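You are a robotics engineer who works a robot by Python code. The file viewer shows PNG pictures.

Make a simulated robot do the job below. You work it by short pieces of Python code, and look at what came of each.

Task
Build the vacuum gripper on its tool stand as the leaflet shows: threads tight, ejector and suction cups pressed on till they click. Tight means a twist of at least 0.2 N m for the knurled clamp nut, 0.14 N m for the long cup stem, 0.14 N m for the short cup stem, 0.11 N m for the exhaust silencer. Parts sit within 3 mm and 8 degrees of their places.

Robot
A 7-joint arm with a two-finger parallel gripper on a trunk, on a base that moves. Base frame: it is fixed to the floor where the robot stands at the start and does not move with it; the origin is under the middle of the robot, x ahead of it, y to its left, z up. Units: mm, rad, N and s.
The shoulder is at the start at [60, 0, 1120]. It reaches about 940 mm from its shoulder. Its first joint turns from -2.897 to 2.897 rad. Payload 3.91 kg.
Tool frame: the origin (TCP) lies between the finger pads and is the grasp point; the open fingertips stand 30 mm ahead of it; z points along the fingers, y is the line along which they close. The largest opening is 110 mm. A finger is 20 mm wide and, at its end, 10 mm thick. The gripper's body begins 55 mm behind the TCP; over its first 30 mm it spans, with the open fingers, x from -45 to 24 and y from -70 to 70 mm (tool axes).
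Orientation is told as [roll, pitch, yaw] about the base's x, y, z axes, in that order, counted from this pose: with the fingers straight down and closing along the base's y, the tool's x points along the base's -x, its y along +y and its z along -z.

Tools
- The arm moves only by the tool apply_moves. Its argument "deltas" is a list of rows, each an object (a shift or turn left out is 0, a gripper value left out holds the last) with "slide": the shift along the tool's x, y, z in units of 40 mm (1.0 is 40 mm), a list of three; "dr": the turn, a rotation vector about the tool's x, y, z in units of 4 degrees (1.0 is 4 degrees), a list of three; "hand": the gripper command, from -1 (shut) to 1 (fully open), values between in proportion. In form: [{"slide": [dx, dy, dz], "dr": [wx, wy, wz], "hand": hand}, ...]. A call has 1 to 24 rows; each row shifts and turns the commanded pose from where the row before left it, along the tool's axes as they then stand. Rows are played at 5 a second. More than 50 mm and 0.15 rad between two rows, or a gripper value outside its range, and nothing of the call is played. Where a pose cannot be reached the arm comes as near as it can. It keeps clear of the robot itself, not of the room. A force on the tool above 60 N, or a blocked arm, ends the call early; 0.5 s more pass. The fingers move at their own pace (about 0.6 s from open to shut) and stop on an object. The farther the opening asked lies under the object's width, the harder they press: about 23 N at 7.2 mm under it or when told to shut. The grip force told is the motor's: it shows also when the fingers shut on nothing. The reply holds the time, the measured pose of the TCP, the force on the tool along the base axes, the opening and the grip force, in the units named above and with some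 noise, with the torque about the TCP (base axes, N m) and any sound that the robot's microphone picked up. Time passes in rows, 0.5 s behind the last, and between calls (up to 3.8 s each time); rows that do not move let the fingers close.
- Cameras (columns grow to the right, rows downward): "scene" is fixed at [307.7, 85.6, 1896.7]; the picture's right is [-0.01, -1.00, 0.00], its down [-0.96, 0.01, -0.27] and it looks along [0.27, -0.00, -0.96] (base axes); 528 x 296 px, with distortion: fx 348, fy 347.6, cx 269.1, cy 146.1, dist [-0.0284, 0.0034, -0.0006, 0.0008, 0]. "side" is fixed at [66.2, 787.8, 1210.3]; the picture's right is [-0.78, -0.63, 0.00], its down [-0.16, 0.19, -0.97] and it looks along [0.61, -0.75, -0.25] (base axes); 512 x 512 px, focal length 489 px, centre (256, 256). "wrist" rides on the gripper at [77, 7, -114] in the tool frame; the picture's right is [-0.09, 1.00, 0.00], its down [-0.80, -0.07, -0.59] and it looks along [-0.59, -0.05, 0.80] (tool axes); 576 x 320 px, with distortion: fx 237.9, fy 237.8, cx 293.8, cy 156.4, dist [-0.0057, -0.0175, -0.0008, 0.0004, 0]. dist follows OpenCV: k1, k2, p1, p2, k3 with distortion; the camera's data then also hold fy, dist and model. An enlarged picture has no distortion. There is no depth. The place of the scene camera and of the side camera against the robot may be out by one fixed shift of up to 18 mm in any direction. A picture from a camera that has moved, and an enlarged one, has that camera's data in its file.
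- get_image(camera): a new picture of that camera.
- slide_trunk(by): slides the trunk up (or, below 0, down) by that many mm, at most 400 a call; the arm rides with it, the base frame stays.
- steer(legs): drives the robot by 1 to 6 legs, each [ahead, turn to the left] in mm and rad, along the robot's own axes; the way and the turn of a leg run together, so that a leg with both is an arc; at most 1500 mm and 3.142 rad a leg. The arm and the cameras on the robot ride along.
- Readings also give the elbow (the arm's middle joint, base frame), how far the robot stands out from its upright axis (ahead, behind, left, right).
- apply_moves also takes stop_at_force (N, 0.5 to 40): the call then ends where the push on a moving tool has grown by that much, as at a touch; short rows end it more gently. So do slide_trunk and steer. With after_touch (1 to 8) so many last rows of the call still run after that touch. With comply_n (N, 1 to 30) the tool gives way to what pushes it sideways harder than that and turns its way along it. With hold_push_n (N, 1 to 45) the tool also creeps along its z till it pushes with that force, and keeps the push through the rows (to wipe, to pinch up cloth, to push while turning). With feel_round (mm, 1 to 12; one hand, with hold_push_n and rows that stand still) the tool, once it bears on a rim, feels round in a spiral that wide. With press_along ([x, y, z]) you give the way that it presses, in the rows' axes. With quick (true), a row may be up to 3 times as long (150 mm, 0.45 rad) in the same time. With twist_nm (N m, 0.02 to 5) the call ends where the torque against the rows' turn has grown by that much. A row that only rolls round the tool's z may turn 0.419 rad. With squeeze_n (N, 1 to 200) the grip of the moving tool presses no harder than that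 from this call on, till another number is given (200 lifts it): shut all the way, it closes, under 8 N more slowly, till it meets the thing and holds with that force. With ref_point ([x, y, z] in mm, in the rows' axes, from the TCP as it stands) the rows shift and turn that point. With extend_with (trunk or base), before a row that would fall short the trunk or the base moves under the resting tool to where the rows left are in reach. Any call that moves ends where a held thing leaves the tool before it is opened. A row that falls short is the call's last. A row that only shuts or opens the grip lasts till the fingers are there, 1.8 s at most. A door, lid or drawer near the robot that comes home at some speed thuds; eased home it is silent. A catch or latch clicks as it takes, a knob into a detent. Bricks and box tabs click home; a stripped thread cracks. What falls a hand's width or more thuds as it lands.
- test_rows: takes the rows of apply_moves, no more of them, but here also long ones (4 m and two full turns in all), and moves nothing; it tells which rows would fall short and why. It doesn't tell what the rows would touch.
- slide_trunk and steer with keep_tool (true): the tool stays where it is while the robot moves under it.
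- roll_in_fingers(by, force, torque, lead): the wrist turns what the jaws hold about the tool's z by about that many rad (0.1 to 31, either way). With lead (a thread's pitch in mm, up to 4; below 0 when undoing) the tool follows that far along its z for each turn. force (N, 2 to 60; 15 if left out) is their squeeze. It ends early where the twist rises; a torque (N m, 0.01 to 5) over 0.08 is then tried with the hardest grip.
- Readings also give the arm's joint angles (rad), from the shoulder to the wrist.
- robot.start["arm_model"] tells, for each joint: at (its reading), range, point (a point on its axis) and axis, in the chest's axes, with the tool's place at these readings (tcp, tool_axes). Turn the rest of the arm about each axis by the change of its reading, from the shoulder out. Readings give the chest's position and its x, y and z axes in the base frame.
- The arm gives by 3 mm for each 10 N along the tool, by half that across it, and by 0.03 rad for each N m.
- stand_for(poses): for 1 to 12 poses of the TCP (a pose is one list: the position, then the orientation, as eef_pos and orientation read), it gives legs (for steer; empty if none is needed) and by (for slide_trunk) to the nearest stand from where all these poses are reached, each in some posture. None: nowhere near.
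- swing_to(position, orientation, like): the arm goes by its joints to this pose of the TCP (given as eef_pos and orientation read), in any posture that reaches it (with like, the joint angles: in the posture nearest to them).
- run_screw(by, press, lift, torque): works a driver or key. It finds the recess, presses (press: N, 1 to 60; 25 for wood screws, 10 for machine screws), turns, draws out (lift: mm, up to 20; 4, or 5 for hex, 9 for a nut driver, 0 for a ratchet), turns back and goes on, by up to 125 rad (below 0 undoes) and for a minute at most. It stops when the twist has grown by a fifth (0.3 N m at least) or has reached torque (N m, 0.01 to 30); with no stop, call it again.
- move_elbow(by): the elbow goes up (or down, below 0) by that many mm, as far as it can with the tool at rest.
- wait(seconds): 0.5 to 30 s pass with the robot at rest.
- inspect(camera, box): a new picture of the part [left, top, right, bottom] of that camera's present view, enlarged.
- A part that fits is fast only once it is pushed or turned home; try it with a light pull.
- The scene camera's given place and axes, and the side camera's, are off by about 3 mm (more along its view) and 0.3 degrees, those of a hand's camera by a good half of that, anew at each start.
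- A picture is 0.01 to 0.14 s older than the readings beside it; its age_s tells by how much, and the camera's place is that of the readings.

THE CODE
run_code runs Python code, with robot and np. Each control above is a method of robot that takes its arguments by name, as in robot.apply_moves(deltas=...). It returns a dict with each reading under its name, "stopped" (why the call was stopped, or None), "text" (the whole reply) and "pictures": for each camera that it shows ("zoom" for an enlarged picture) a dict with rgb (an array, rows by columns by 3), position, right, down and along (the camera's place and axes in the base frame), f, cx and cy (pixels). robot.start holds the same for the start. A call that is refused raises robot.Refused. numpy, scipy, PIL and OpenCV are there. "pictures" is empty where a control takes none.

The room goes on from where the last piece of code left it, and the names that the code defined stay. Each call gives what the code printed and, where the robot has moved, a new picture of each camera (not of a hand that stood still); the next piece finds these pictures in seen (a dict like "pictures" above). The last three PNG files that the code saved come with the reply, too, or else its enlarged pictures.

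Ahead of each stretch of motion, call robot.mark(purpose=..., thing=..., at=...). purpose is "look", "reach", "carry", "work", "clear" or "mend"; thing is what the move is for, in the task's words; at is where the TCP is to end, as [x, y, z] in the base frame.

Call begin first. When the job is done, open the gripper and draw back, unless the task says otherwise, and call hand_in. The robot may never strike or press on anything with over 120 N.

Request:
begin()

```text
The code runs in /workdir/runs/start0.
t: 0.0
eef_pos: [378.9, -274.8, 1181.5]
orientation: [-0.001, 0.0, 0.0]
wrist_force: [0.7, 0.5, 0.0]
moment: [0.01, -0.02, -0.02]
opening: 109.9
gripper_force: 0.1
joint angles: [0.927, 0.129, 0.237, 1.855, -0.033, 1.161, -0.679]
elbow: [119.9, -64.3, 1492.9]
trunk travel left (down, up): [-565.0, 45.0]
robot x, y, heading: [-0.9, -0.5, -0.001]
stands out: [434.0, 250.0, 258.0, 345.0]
chest position: [0.1, -1.1, 1119.7]
chest axes: [[1.0, 0.0, 0.0], [0.0, 1.0, 0.0], [0.0, 0.0, 1.0]]
at 0 s; pictures: scene, wrist, side
```

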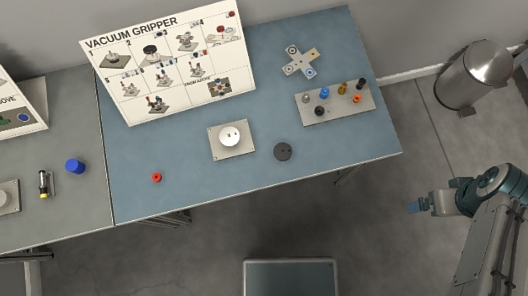

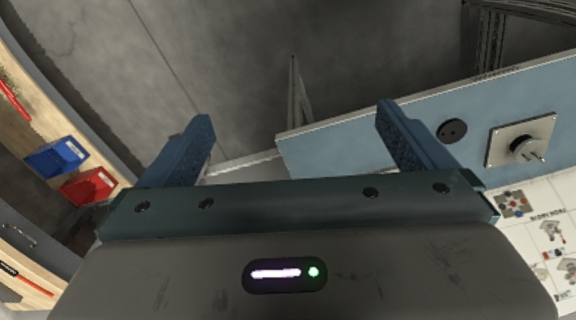

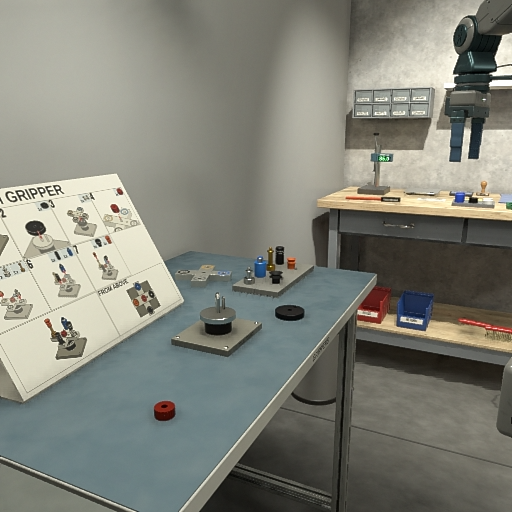

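```python
from PIL import Image
import cv2, json
print({k:(v if k not in('pictures',) else None) for k,v in robot.start.items()})
def zoom(cam,box,name=None):
    r=robot.inspect(camera=cam,box=box)
    p=r['pictures']['zoom']
    if name: Image.fromarray(p['rgb']).save(name)
    return p
p=zoom('scene',[75,0,265,130],'a.png')
print({k:(v if k!='rgb' else v.shape) for k,v in p.items()})
p=zoom('scene',[195,30,390,175],'b.png')
p=zoom('side',[150,230,330,370],'c.png')
```

```text
{'stopped': None, 'text': 't: 0.0\neef_pos: [378.9, -274.8, 1181.5]\norientation: [-0.001, 0.0, 0.0]\nwrist_force: [0.7, 0.5, 0.0]\nmoment: [0.01, -0.02, -0.02]\nopening: 109.9\ngripper_force: 0.1\njoint angles: [0.927, 0.129, 0.237, 1.855, -0.033, 1.161, -0.679]\nelbow: [119.9, -64.3, 1492.9]\ntrunk travel left (down, up): [-565.0, 45.0]\nrobot x, y, heading: [-0.9, -0.5, -0.001]\nstands out: [434.0, 250.0, 258.0, 345.0]\nchest position: [0.1, -1.1, 1119.7]\nchest axes: [[1.0, 0.0, 0.0], [0.0, 1.0, 0.0], [0.0, 0.0, 1.0]]', 't': 0.0, 'eef_pos': [378.9, -274.8, 1181.5], 'orientation': [-0.001, 0.0, 0.0], 'wrist_force': [0.7, 0.5, 0.0], 'moment': [0.01, -0.02, -0.02], 'opening': 109.9, 'gripper_force': 0.1, 'joint angles': [0.927, 0.129, 0.237, 1.855, -0.033, 1.161, -0.679], 'elbow': [119.9, -64.3, 1492.9], 'trunk travel left (down, up)': [-565.0, 45.0], 'robot x, y, heading': [-0.9, -0.5, -0.001], 'stands out': [434.0, 250.0, 258.0, 345.0], 'chest position': [0.1, -1.1, 1119.7], 'chest axes': [[1.0, 0.0, 0.0], [0.0, 1.0, 0.0], [0.0, 0.0, 1.0]], 'pictures': None, 'arm_model': {'at': [0.92712, 0.12915, 0.23702, 1.85598, -0.03316, 1.16029, -0.67858], 'range': [[-2.86234, 2.86234], [-1.46608, 2.05949], [-2.56563, 2.56563], [0.03491, 2.56563], [-2.86234, 2.86234], [-2.00713, 2.00713], [-3.00197, 3.00197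]], 'point': [[60.0, 0.0, -159.9], [60.0, 0.0, 0.1], [68.8, -11.7, 113.1], [118.3, -62.9, 372.2], [209.2, -137.8, 362.1], [379.1, -274.8, 267.2], [379.1, -274.8, 197.2]], 'axis': [[0.0, 0.0, -1.0], [0.7998, 0.6002, 0.0], [0.0772, -0.103, 0.9917], [0.6377, 0.7697, 0.0302], [0.7138, -0.5756, -0.399], [0.6277, 0.7785, -0.0002], [0.0, -0.0002, -1.0]], 'slides': [False, False, False, False, False, False, False], 'tcp': [379.1, -274.9, 62.2], 'tool_axes': [[-1.0, 0.0, 0.0], [0.0, 1.0, -0.0002], [0.0, -0.0002, -1.0]]}}
{'position': array([ 307.7,   85.6, 1896.7]), 'right': array([-0.011 , -0.9999,  0.    ]), 'down': array([-0.9626,  0.0106, -0.2706]), 'along': array([ 0.2706, -0.003 , -0.9627]), 'f': 780.0, 'cx': 489.2, 'cy': 332.2, 'age_s': 0.088, 'rgb': (296, 528, 3)}
at 0 s; pictures: a.png, b.png, c.png
```

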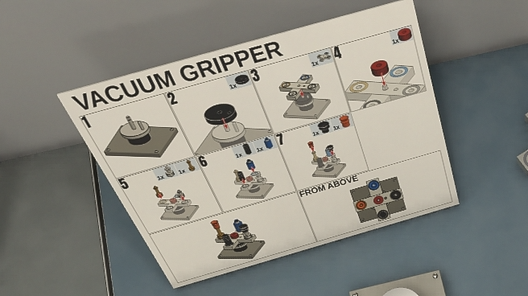

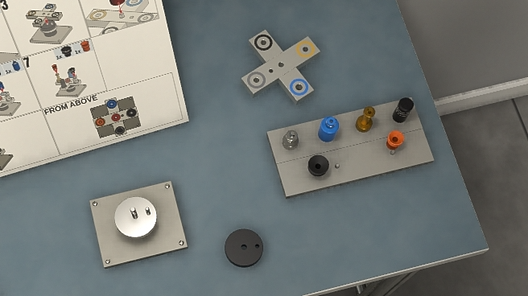

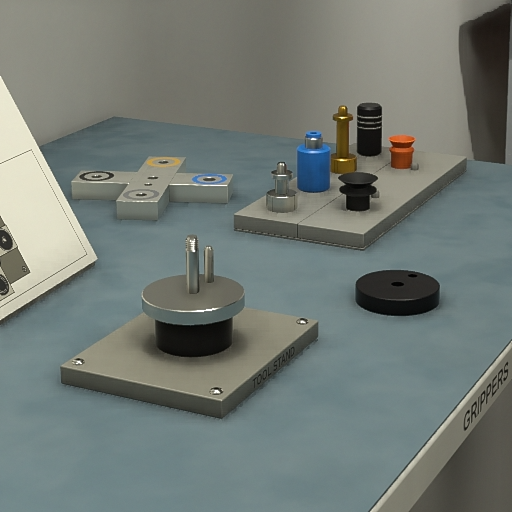

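```python
def zs(cam,box,name,s=2):
    p=zoom(cam,box)
    im=Image.fromarray(p['rgb']); im=im.resize((im.width*s,im.height*s),Image.LANCZOS); im.save(name); return p
zs('scene',[88,27,176,76],'a.png')
zs('scene',[160,12,248,61],'b.png')
zs('scene',[105,54,193,103],'c.png')
```

```text
at 0 s; pictures: a.png, b.png, c.png
```

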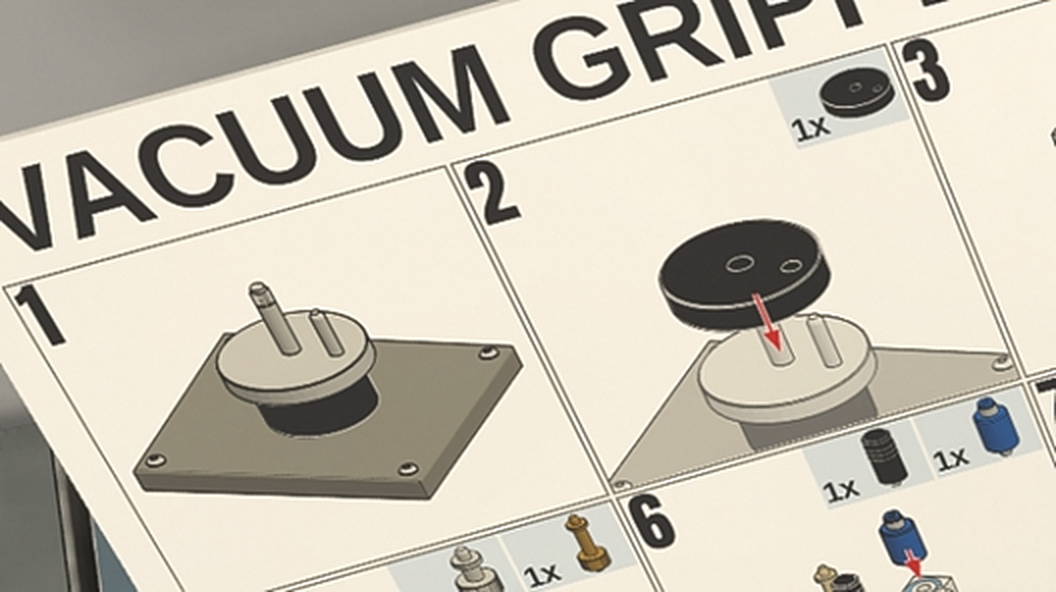

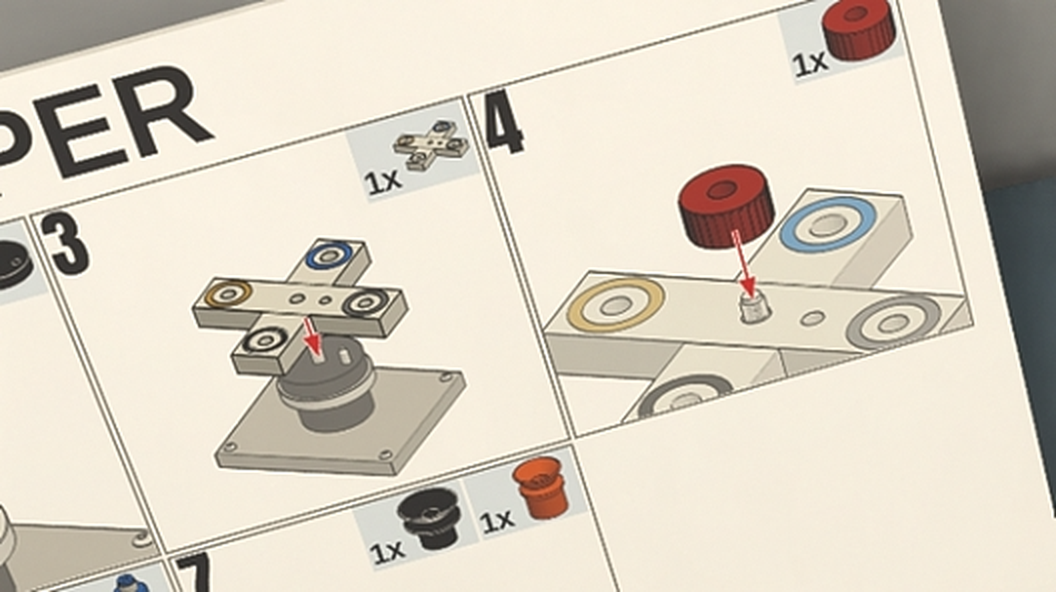

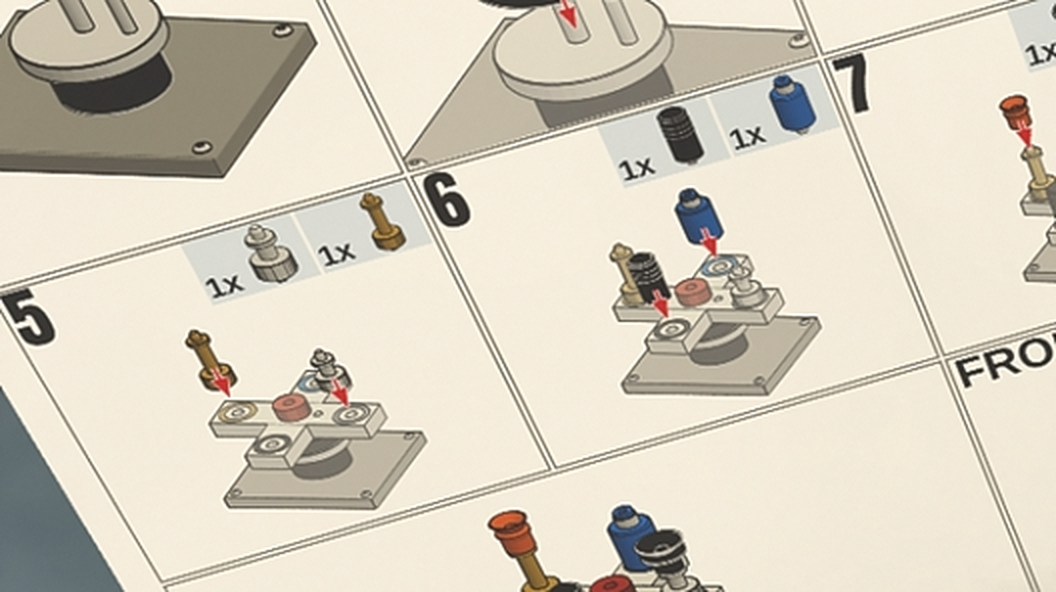

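```python
zs('scene',[165,48,253,100],'a.png')
zs('side',[60,175,145,260],'b.png')
zs('side',[0,195,85,280],'c.png')
```

```text
at 0 s; pictures: a.png, b.png, c.png
```

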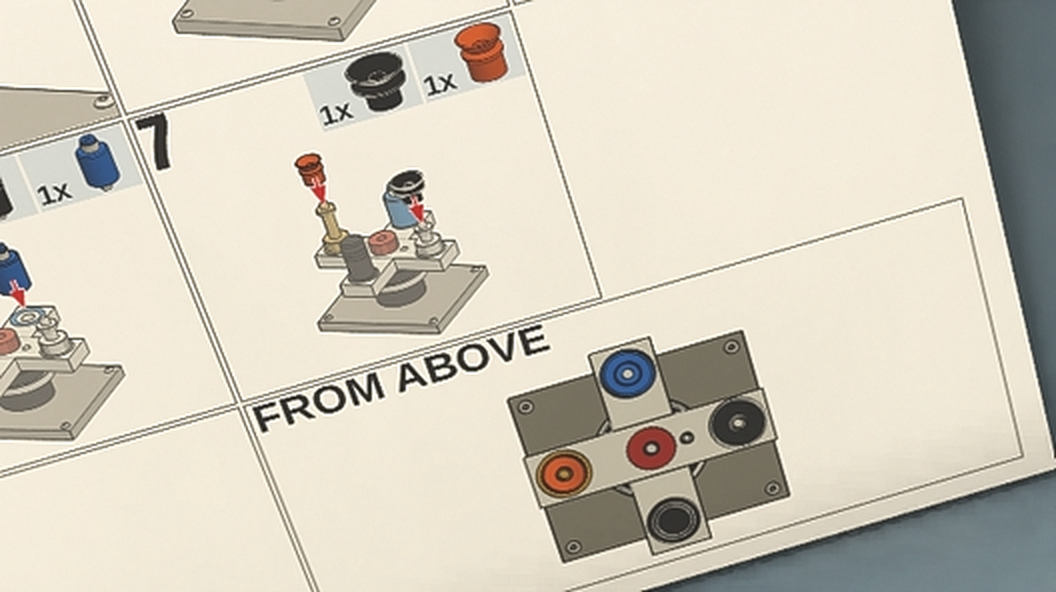

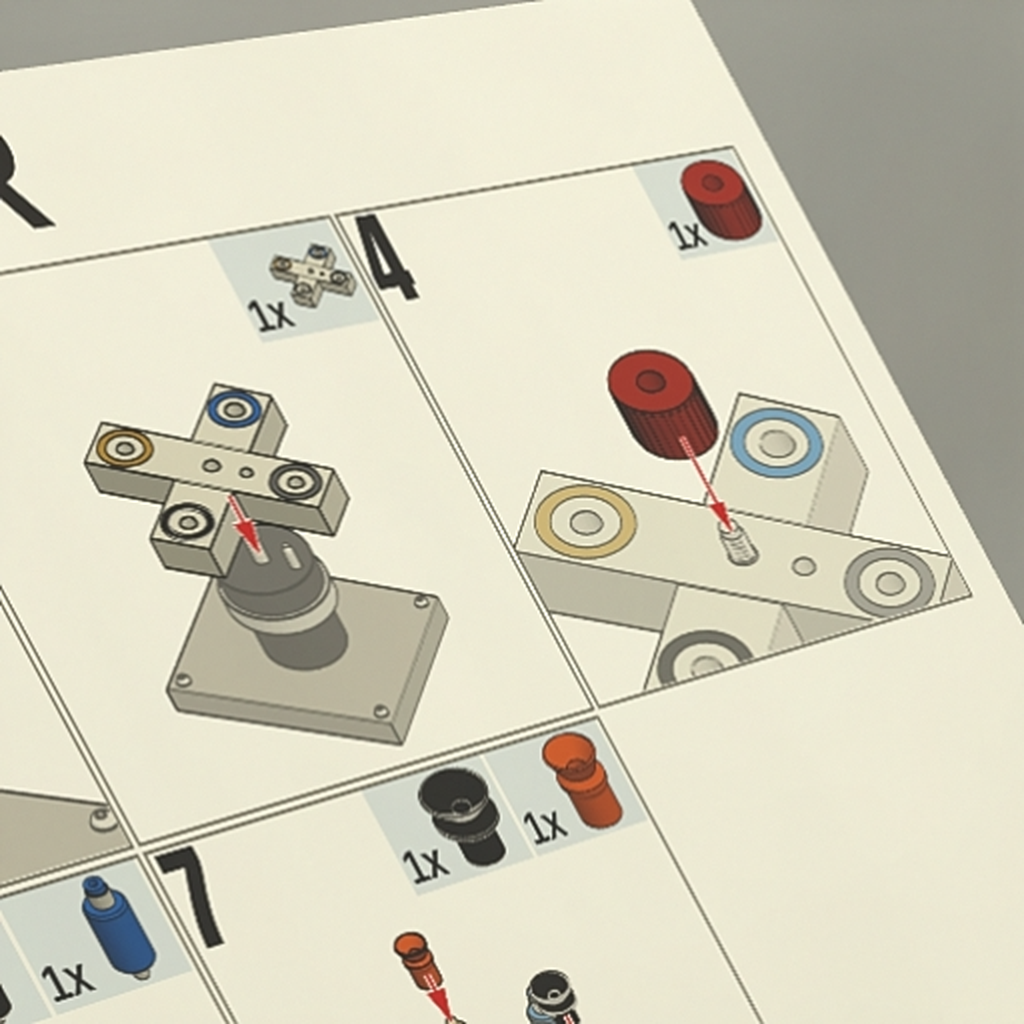

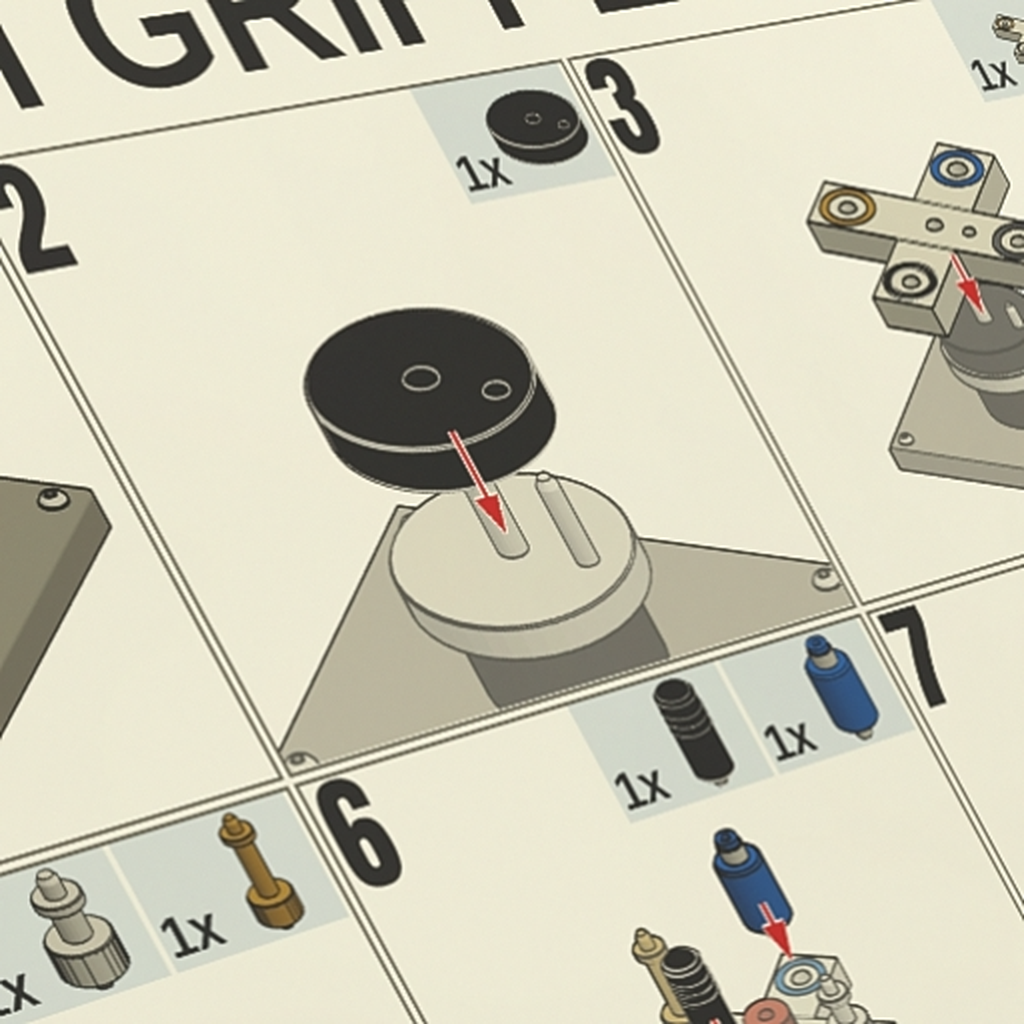

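```python
zs('side',[45,225,130,310],'a.png')
zs('side',[25,295,110,380],'b.png')
zs('side',[95,255,180,340],'c.png')
```

```text
at 0 s; pictures: a.png, b.png, c.png
```

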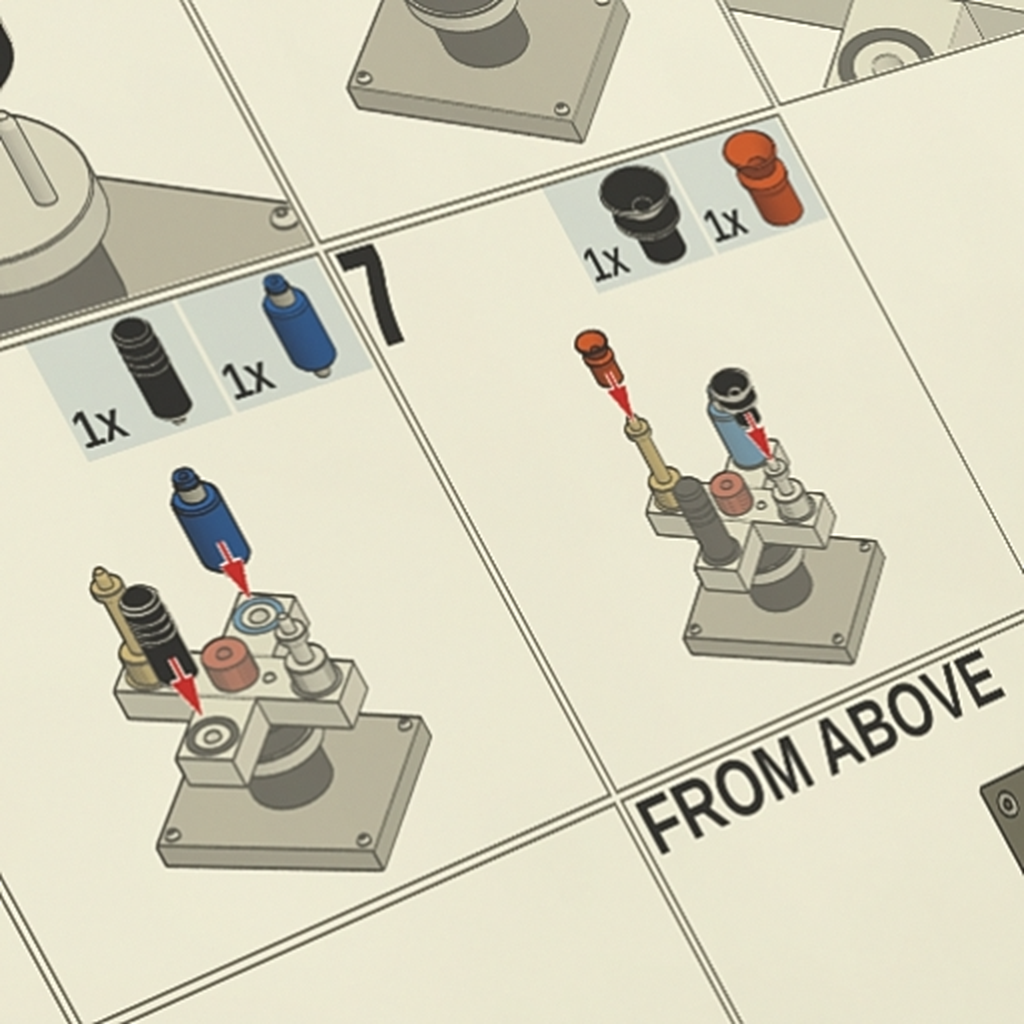

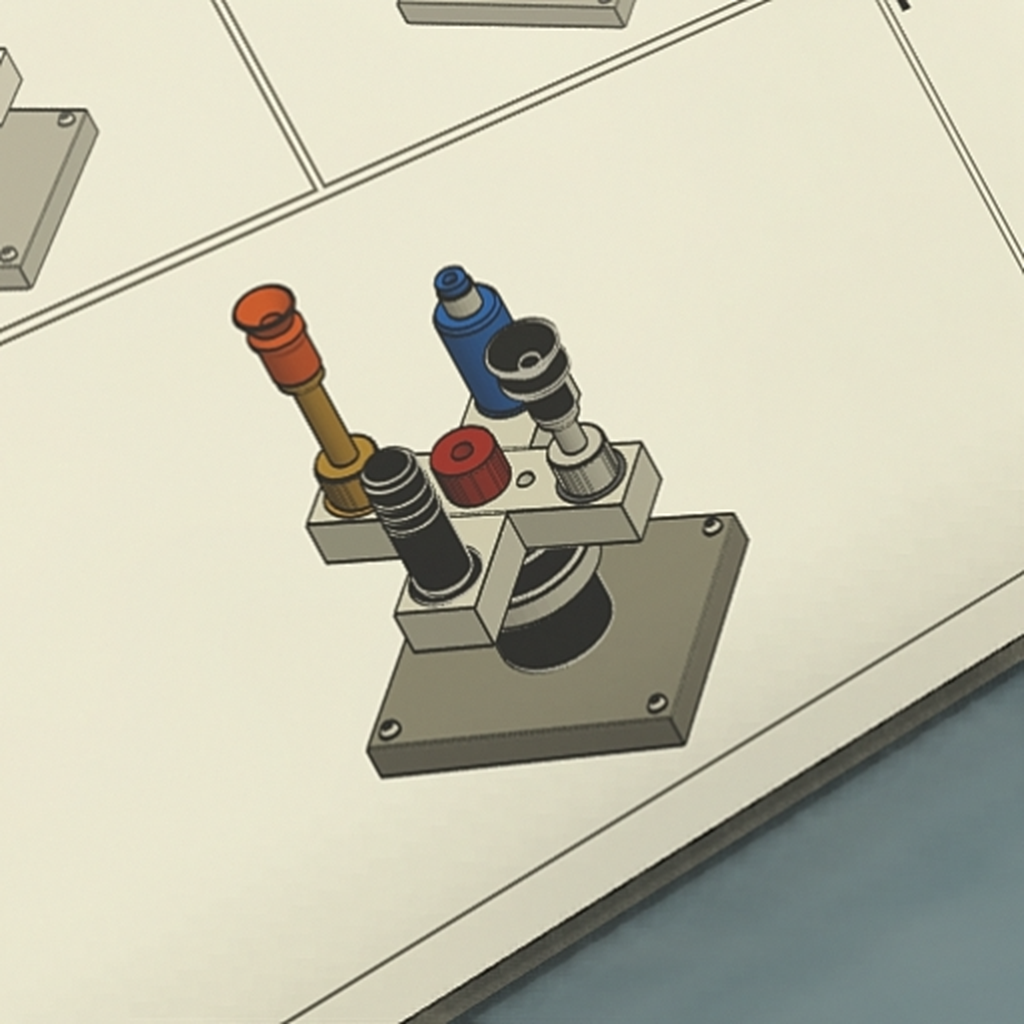

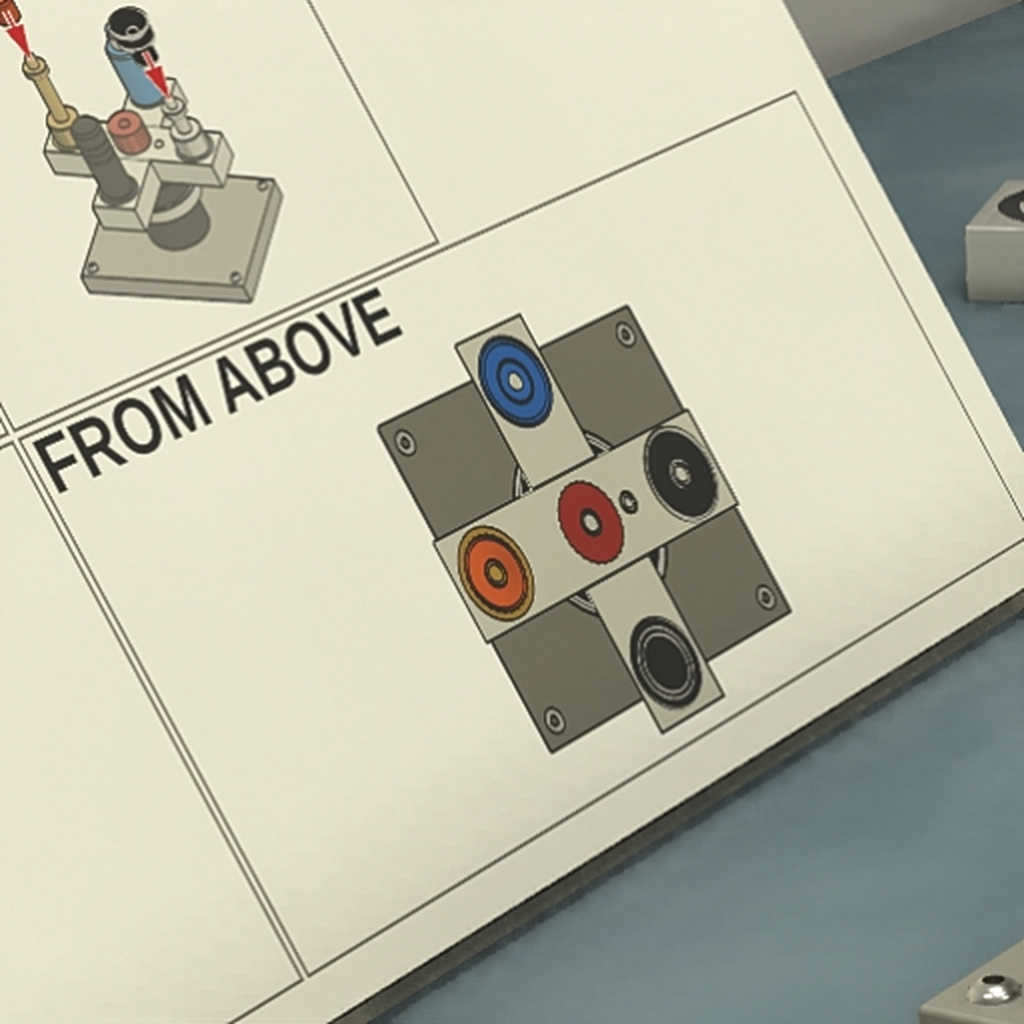

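```python
Z={}
Z['sc_stand']=zs('scene',[200,115,300,171],'a.png')
Z['sc_tray']=zs('scene',[290,74,382,126],'b.png')
Z['sc_cross']=zs('scene',[258,37,346,86],'c.png')
```

```text
at 0 s; pictures: a.png, b.png, c.png
```

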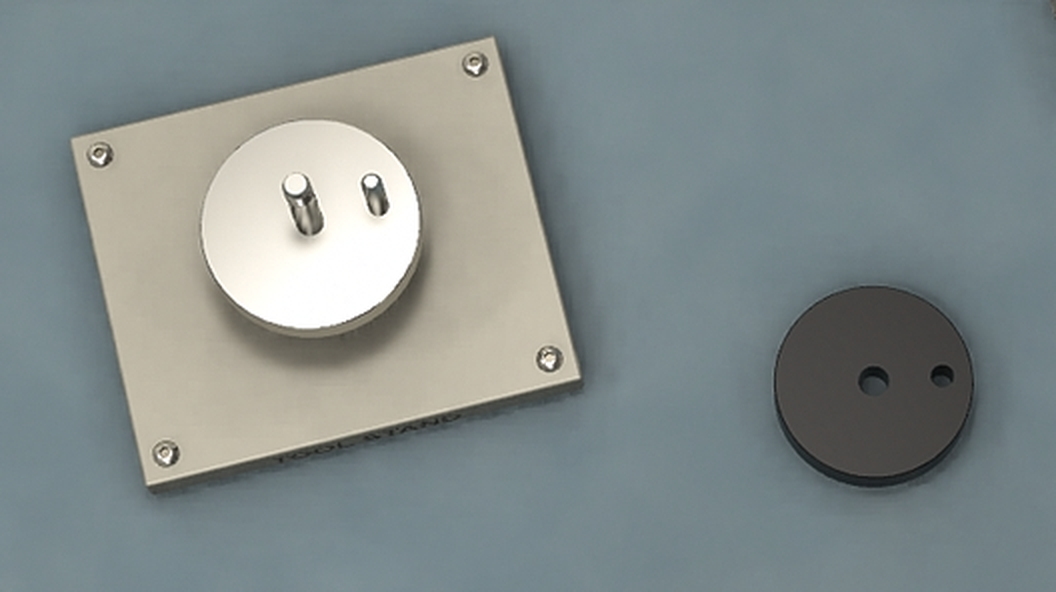

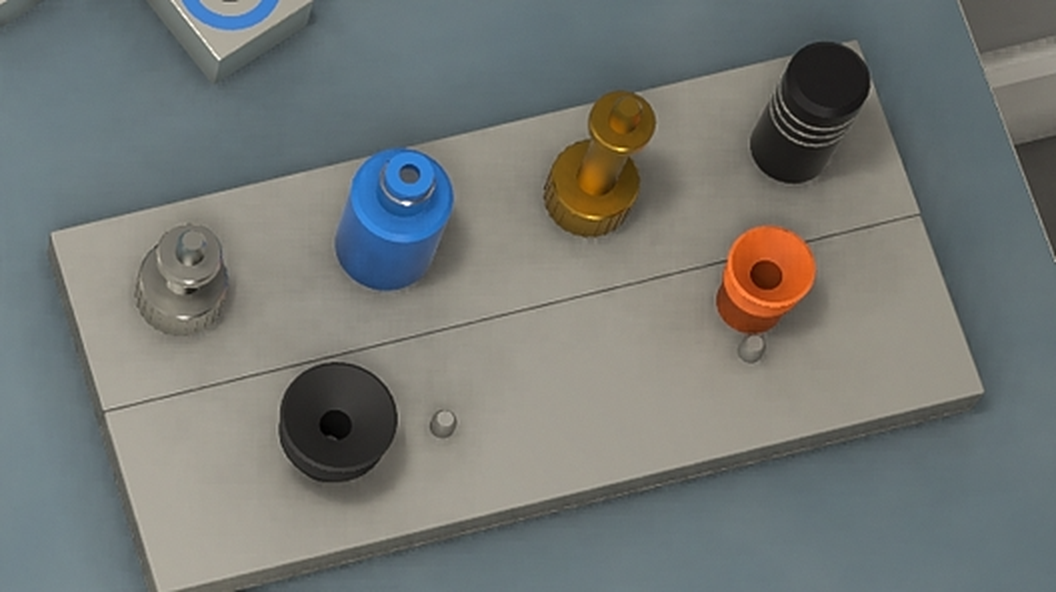

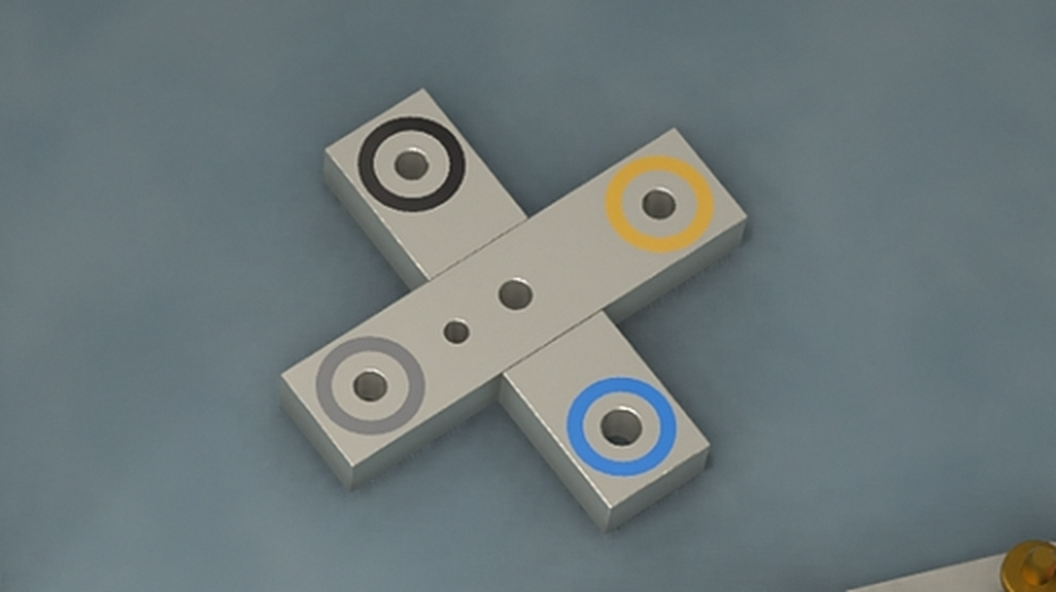

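```python
Z['sd_stand']=zs('side',[170,275,266,371],'a.png')
Z['sd_tray']=zs('side',[230,236,316,322],'b.png')
Z['sd_cross']=zs('side',[165,235,250,320],'c.png')
```

```text
at 0 s; pictures: a.png, b.png, c.png
```

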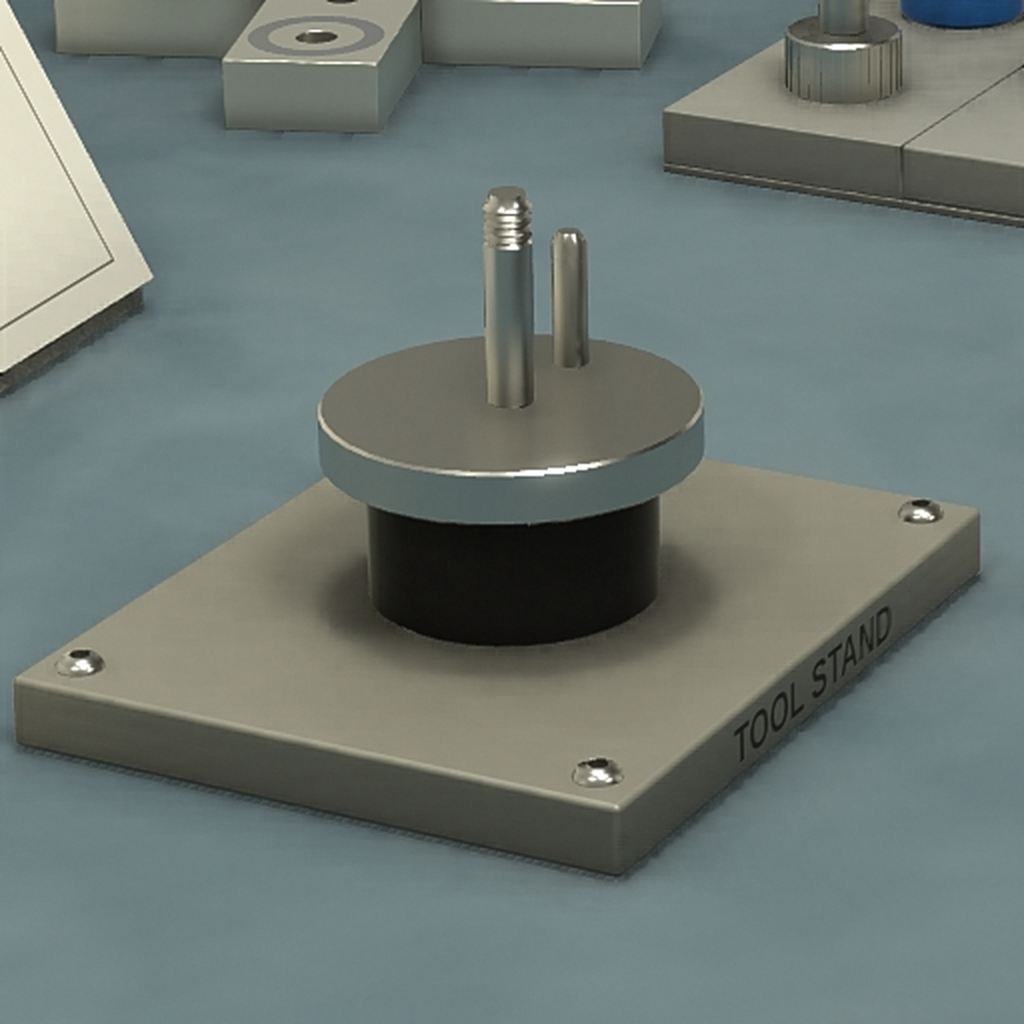

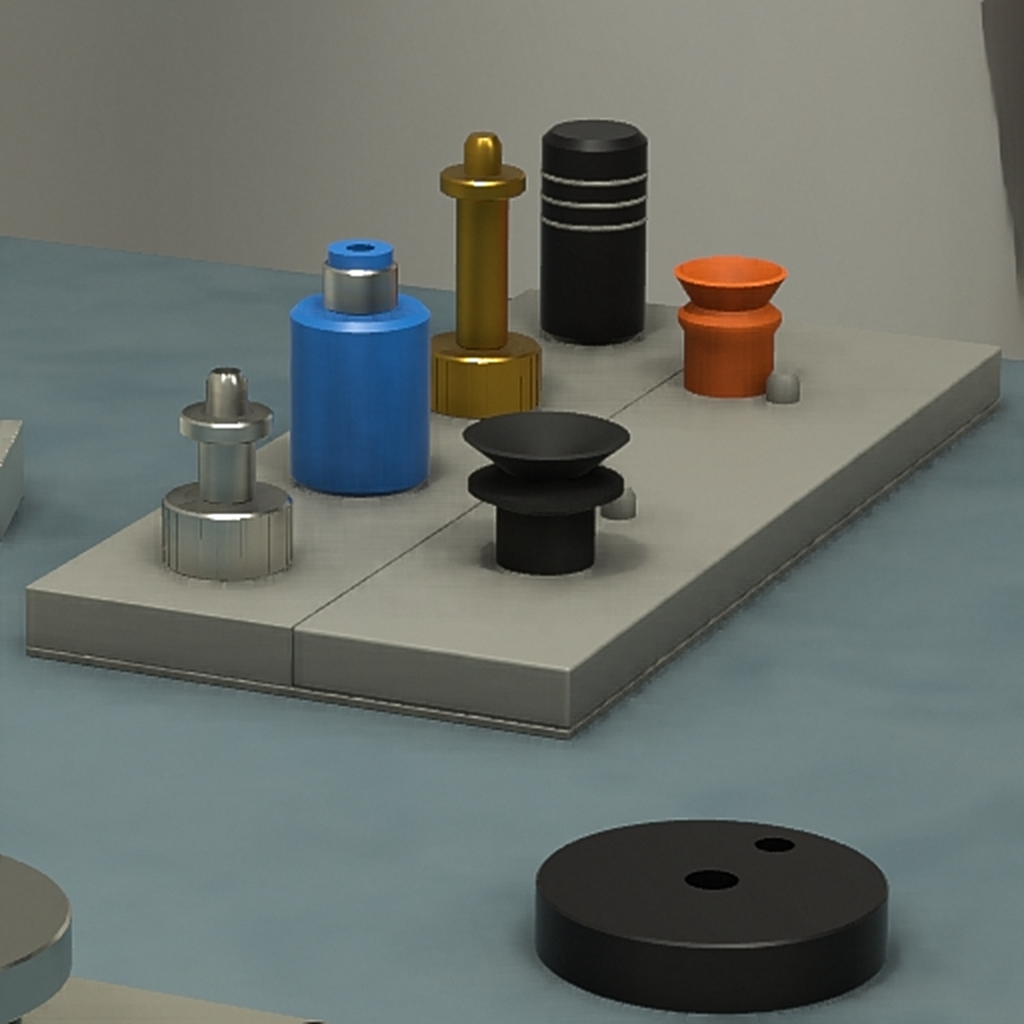

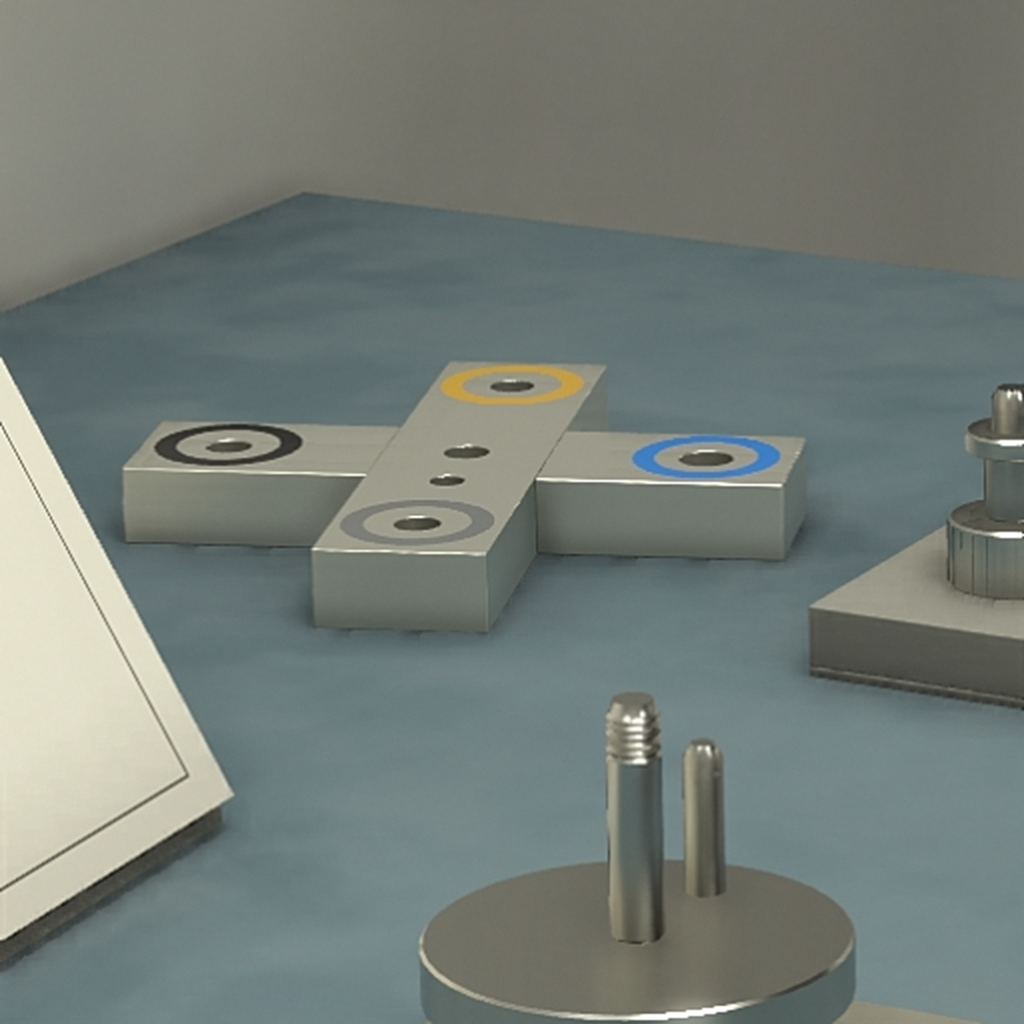

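```python
Z['sc_nut']=zs('scene',[113,152,201,201],'a.png')
Z['sd_nut']=zs('side',[122,368,207,453],'b.png')
Z['w0']=zs('wrist',[425,100,570,180],'c.png')
```

```text
at 0 s; pictures: a.png, b.png, c.png
```

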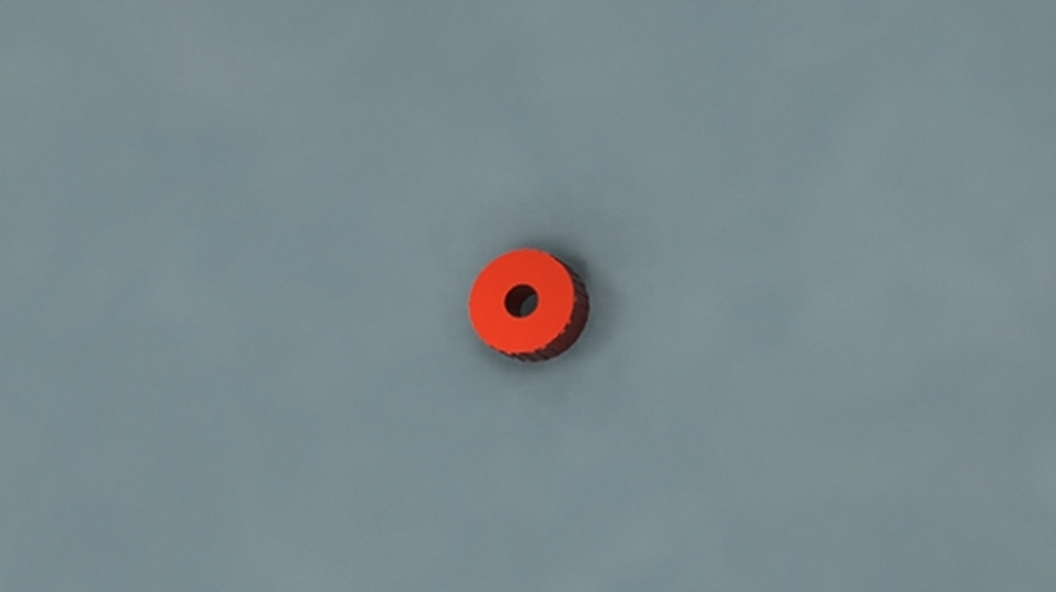

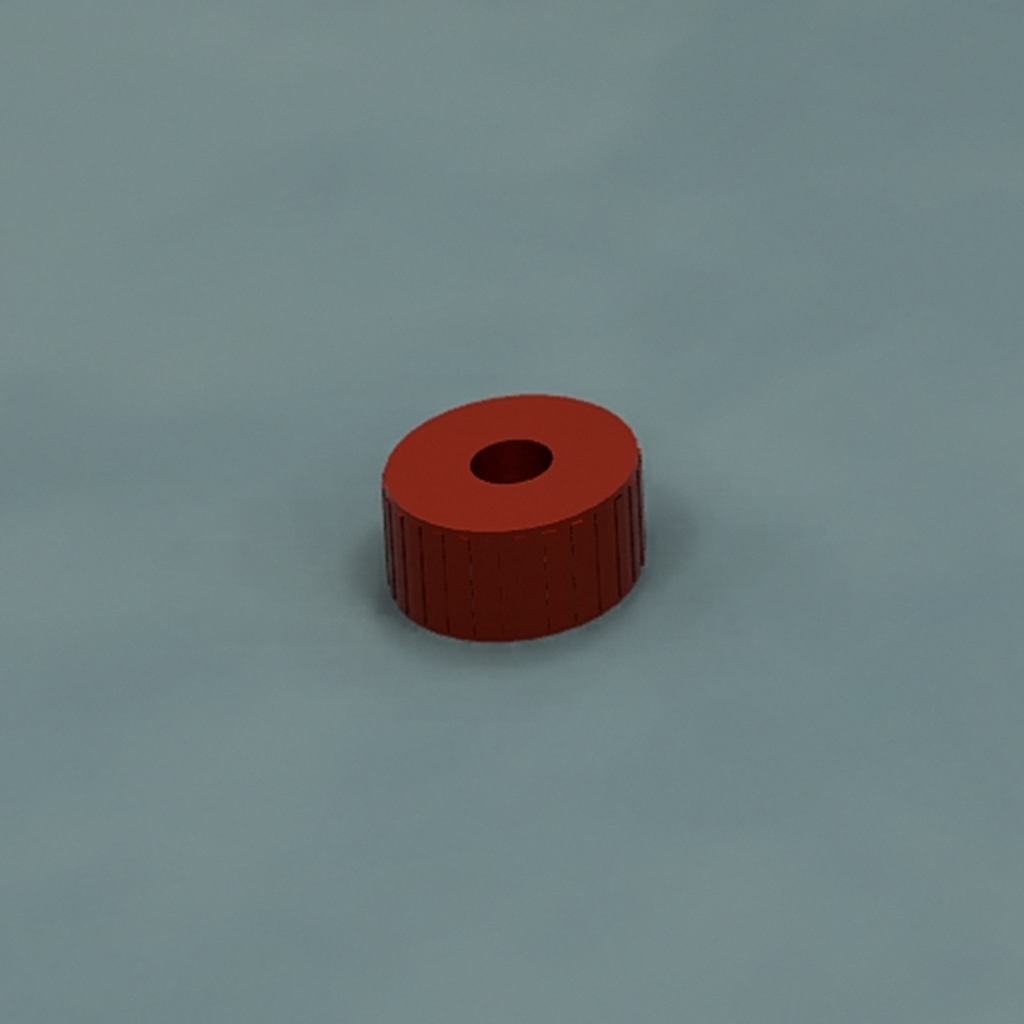

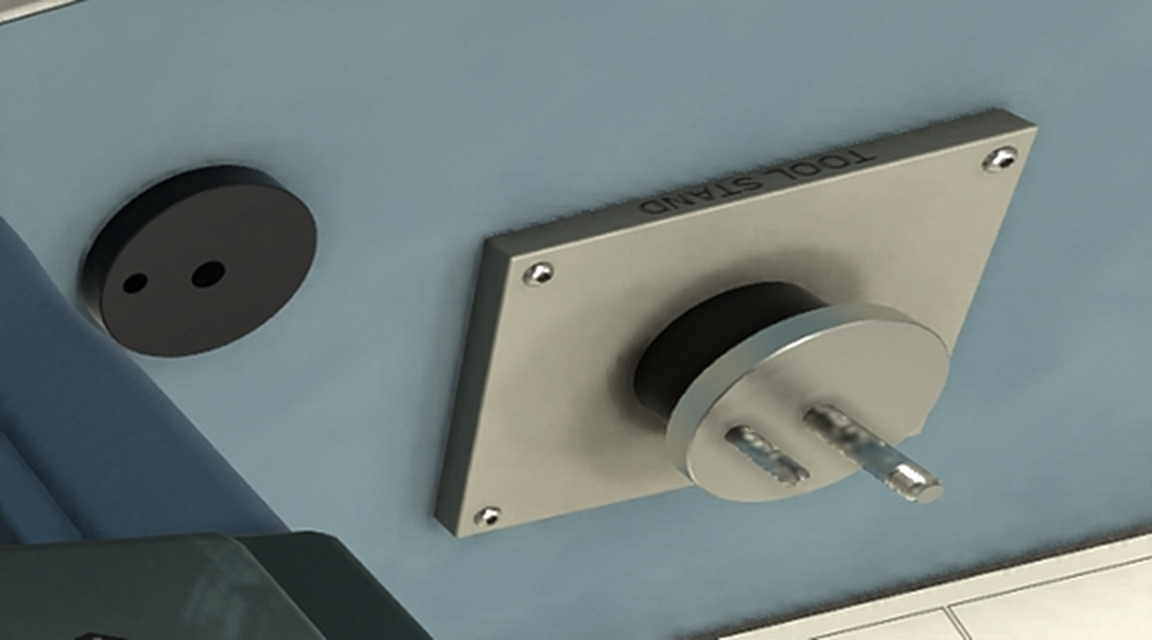

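```python
np.set_printoptions(precision=2,suppress=True,linewidth=150)
def ray(p,u,v,s=2):
    x=(u/s-p['cx'])/p['f']; y=(v/s-p['cy'])/p['f']
    d=np.array(p['along'])+x*np.array(p['right'])+y*np.array(p['down'])
    return np.array(p['position'],float), d/np.linalg.norm(d)
def tri(*rays):
    A=np.zeros((3,3));b=np.zeros(3)
    for o,d in rays:
        M=np.eye(3)-np.outer(d,d);A+=M;b+=M@o
    X=np.linalg.solve(A,b)
    return X,[round(float(np.linalg.norm(np.cross(X-o,d))),2) for o,d in rays]
def onz(r,z):
    o,d=r; return o+d*(z-o[2])/d[2]
def proj(p,X,s=2):
    v=np.array(X,float)-p['position']; z=v@p['along']
    return np.stack([(v@p['right']/z*p['f']+p['cx'])*s,(v@p['down']/z*p['f']+p['cy'])*s],-1)
obs={
'stud':[('sc_stand',295,184),('sd_stand',507,191),('w0',931,493)],
'pin':[('sc_stand',372,180),('sd_stand',568,231),('w0',803,478)],
'c_nl':[('sc_stand',147,485),('sd_stand',620,809),('w0',1038,126)],
'c_nr':[('sc_stand',581,379),('sd_stand',980,509),('w0',511,257)],
'c_fl':[('sc_stand',71,138),('sd_stand',14,681)],
'c_fr':[('sc_stand',494,37),('w0',458,537)],
'sp_c':[('sc_stand',873.5,380.5),('sd_tray',712,879.5),('w0',208,274)],
'sp_h':[('sc_stand',942,376),('sd_tray',775,845),('w0',135,283.5)],
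'nut':[('sc_nut',521,301),('sd_nut',511,461.5)],
'x_c':[('sc_cross',515.5,294),('sd_cross',466.5,451.5)],
'x_h':[('sc_cross',456,331),('sd_cross',447.5,480.5)],
'x_grey':[('sc_cross',370,385),('sd_cross',417,523.5)],
'x_gold':[('sc_cross',659,203),('sd_cross',512,385.5)],
'x_blk':[('sc_cross',411,164),('sd_cross',228.5,445)],
'x_blue':[('sc_cross',621,426),('sd_cross',706,457.5)],
'short':[('sc_tray',192,238),('sd_tray',226,371)],
'ej':[('sc_tray',409,174),('sd_tray',360.5,247)],
'long':[('sc_tray',628,104),('sd_tray',482,135)],
'sil':[('sc_tray',829,76),('sd_tray',595,130)],
'cupB':[('sc_tray',339,417),('sd_tray',546.5,436)],
'cupO':[('sc_tray',773,267),('sd_tray',731,271)],
't_nl':[('sc_tray',158,592),('sd_tray',569,670)],
't_fl':[('sc_tray',51,234),('sd_tray',27,589)],
't_nr':[('sc_tray',984,392),('sd_tray',1001,348)],
}
P={}
for k,o in obs.items():
    rs=[ray(Z[n],u,v) for n,u,v in o]
    X,e=tri(*rs[:2]); P[k]=X
    s=''
    if len(rs)>2:
        oo,d=rs[2]; v=X-oo; s=str(-(v-(v@d)*d))+str(d)
    print(k,X,e,s)
print(Z['w0']['position'])
```

```text
stud [622.4  203.06 935.73] [2.3, 2.3] [ 2.37 -1.01  0.82][ 0.48  0.7  -0.53]
pin [627.66 183.17 922.35] [2.25, 2.25] [ 1.11 -0.52  0.35][ 0.49  0.67 -0.56]
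c_nl [554.55 252.28 865.18] [2.24, 2.24] [ 2.53 -0.13  1.34][ 0.35  0.72 -0.59]
c_nr [584.56 126.87 866.08] [2.15, 2.15] [ 2.4  -0.75  0.9 ][ 0.44  0.61 -0.66]
c_fl [660.56 278.51 865.14] [2.52, 2.52] 
c_fr [689.22 150.57 869.05] [1.93, 1.93] 
sp_c [582.57  41.58 866.72] [1.64, 1.64] [ 2.14 -0.48  1.07][ 0.47  0.52 -0.71]
sp_h [583.7   21.64 866.74] [1.63, 1.63] [ 2.36 -0.59  1.18][ 0.48  0.49 -0.72]
nut [506.65 425.62 866.08] [3.02, 3.02] 
x_c [886.28 -24.76 871.73] [1.59, 1.59] 
x_h [875.15  -8.12 871.6 ] [1.5, 1.5] 
x_grey [859.23  15.95 871.42] [1.64, 1.64] 
x_gold [913.64 -65.52 871.89] [1.41, 1.41] 
x_blk [926.74   2.84 871.88] [1.64, 1.64] 
x_blue [845.75 -52.13 871.79] [1.43, 1.43] 
short [750.17 -33.98 907.58] [1.33, 1.33] 
ej [763.61 -92.09 918.08] [1.36, 1.36] 
long [ 778.39 -150.51  928.06] [0.9, 0.9] 
sil [ 791.85 -208.78  916.31] [0.9, 0.9] 
cupB [703.04 -73.4  894.38] [1.45, 1.45] 
cupO [ 745.24 -194.8   895.17] [1.22, 1.22] 
t_nl [661.95 -25.21 868.73] [1.2, 1.2] 
t_fl [769.55   1.34 868.74] [1.78, 1.78] 
t_nr [ 717.73 -258.04  869.52] [0.83, 0.83] 
[ 301.7 -268.8 1295. ]
at 0 s; pictures: none, as the robot has not moved
```

```python
for i in range(3):
    r=robot.get_image(camera='wrist'); p=r['pictures']['wrist']
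    print(r['text'][:200],{k:v for k,v in p.items() if k!='rgb'})
Z['sd_h0']=zs('side',[425,90,510,175],'a.png')
Z['sc_h0']=zs('scene',[395,180,483,229],'b.png')
Z['w_h0']=zs('wrist',[130,60,490,260],'c.png')
ps=robot.start['pictures']['scene']
print(onz(ray(ps,401,152,1),854),onz(ray(ps,113,225,1),854),onz(ray(ps,256,88,1),860),onz(ray(ps,129,126,1),860))
pd=robot.start['pictures']['side']
print(tri(ray(ps,236,-2,1),ray(pd,117,174,1)),tri(ray(ps,256,88,1),ray(pd,184,301,1)))
poses=[[583,42,887,0,0,0.2],[622,203,1000,0,0,0.2],[886,-25,887,0,0,-1],[886,-25,1000,0,0,-1],[507,426,887,0,0,0.5],[792,-209,920,0,0,0.2],[792,-209,1020,0,0,0.2]]
print(robot.stand_for(poses=poses))
```

```text
taken {'position': array([ 301.7, -268.8, 1295. ]), 'right': array([ 0.09,  1.  , -0.  ]), 'down': array([ 0.8 , -0.07,  0.59]), 'along': array([ 0.59, -0.05, -0.8 ]), 'f': 237.9, 'cx': 293.8, 'cy': 156.4, 'fy': 237.8, 'dist': array([-0.01, -0.02, -0.  ,  0.  ,  0.  ]), 'model': 'radial', 'age_s': 0.069}
taken {'position': array([ 301.7, -268.8, 1295. ]), 'right': array([ 0.09,  1.  , -0.  ]), 'down': array([ 0.8 , -0.07,  0.59]), 'along': array([ 0.59, -0.05, -0.8 ]), 'f': 237.9, 'cx': 293.8, 'cy': 156.4, 'fy': 237.8, 'dist': array([-0.01, -0.02, -0.  ,  0.  ,  0.  ]), 'model': 'radial', 'age_s': 0.069}
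taken {'position': array([ 301.7, -268.8, 1295. ]), 'right': array([ 0.09,  1.  , -0.  ]), 'down': array([ 0.8 , -0.07,  0.59]), 'along': array([ 0.59, -0.05, -0.8 ]), 'f': 237.9, 'cx': 293.8, 'cy': 156.4, 'fy': 237.8, 'dist': array([-0.01, -0.02, -0.  ,  0.  ,  0.  ]), 'model': 'radial', 'age_s': 0.069}
[ 577.31 -325.97  854.  ] [366.03 541.68 854.  ] [795.5  122.74 860.  ] [669.62 522.29 860.  ]
(array([ 935.81,  168.43, 1119.29]), [3.39, 3.39]) (array([797.2 , 123.77, 859.47]), [1.64, 1.64])
{'stopped': None, 'text': 'legs: [[225.0, 0.0]]\nby: 0.0', 'legs': [[225.0, 0.0]], 'by': 0.0, 'pictures': {}}
at 0 s; pictures: scene, wrist, side, a.png, b.png, c.png
```

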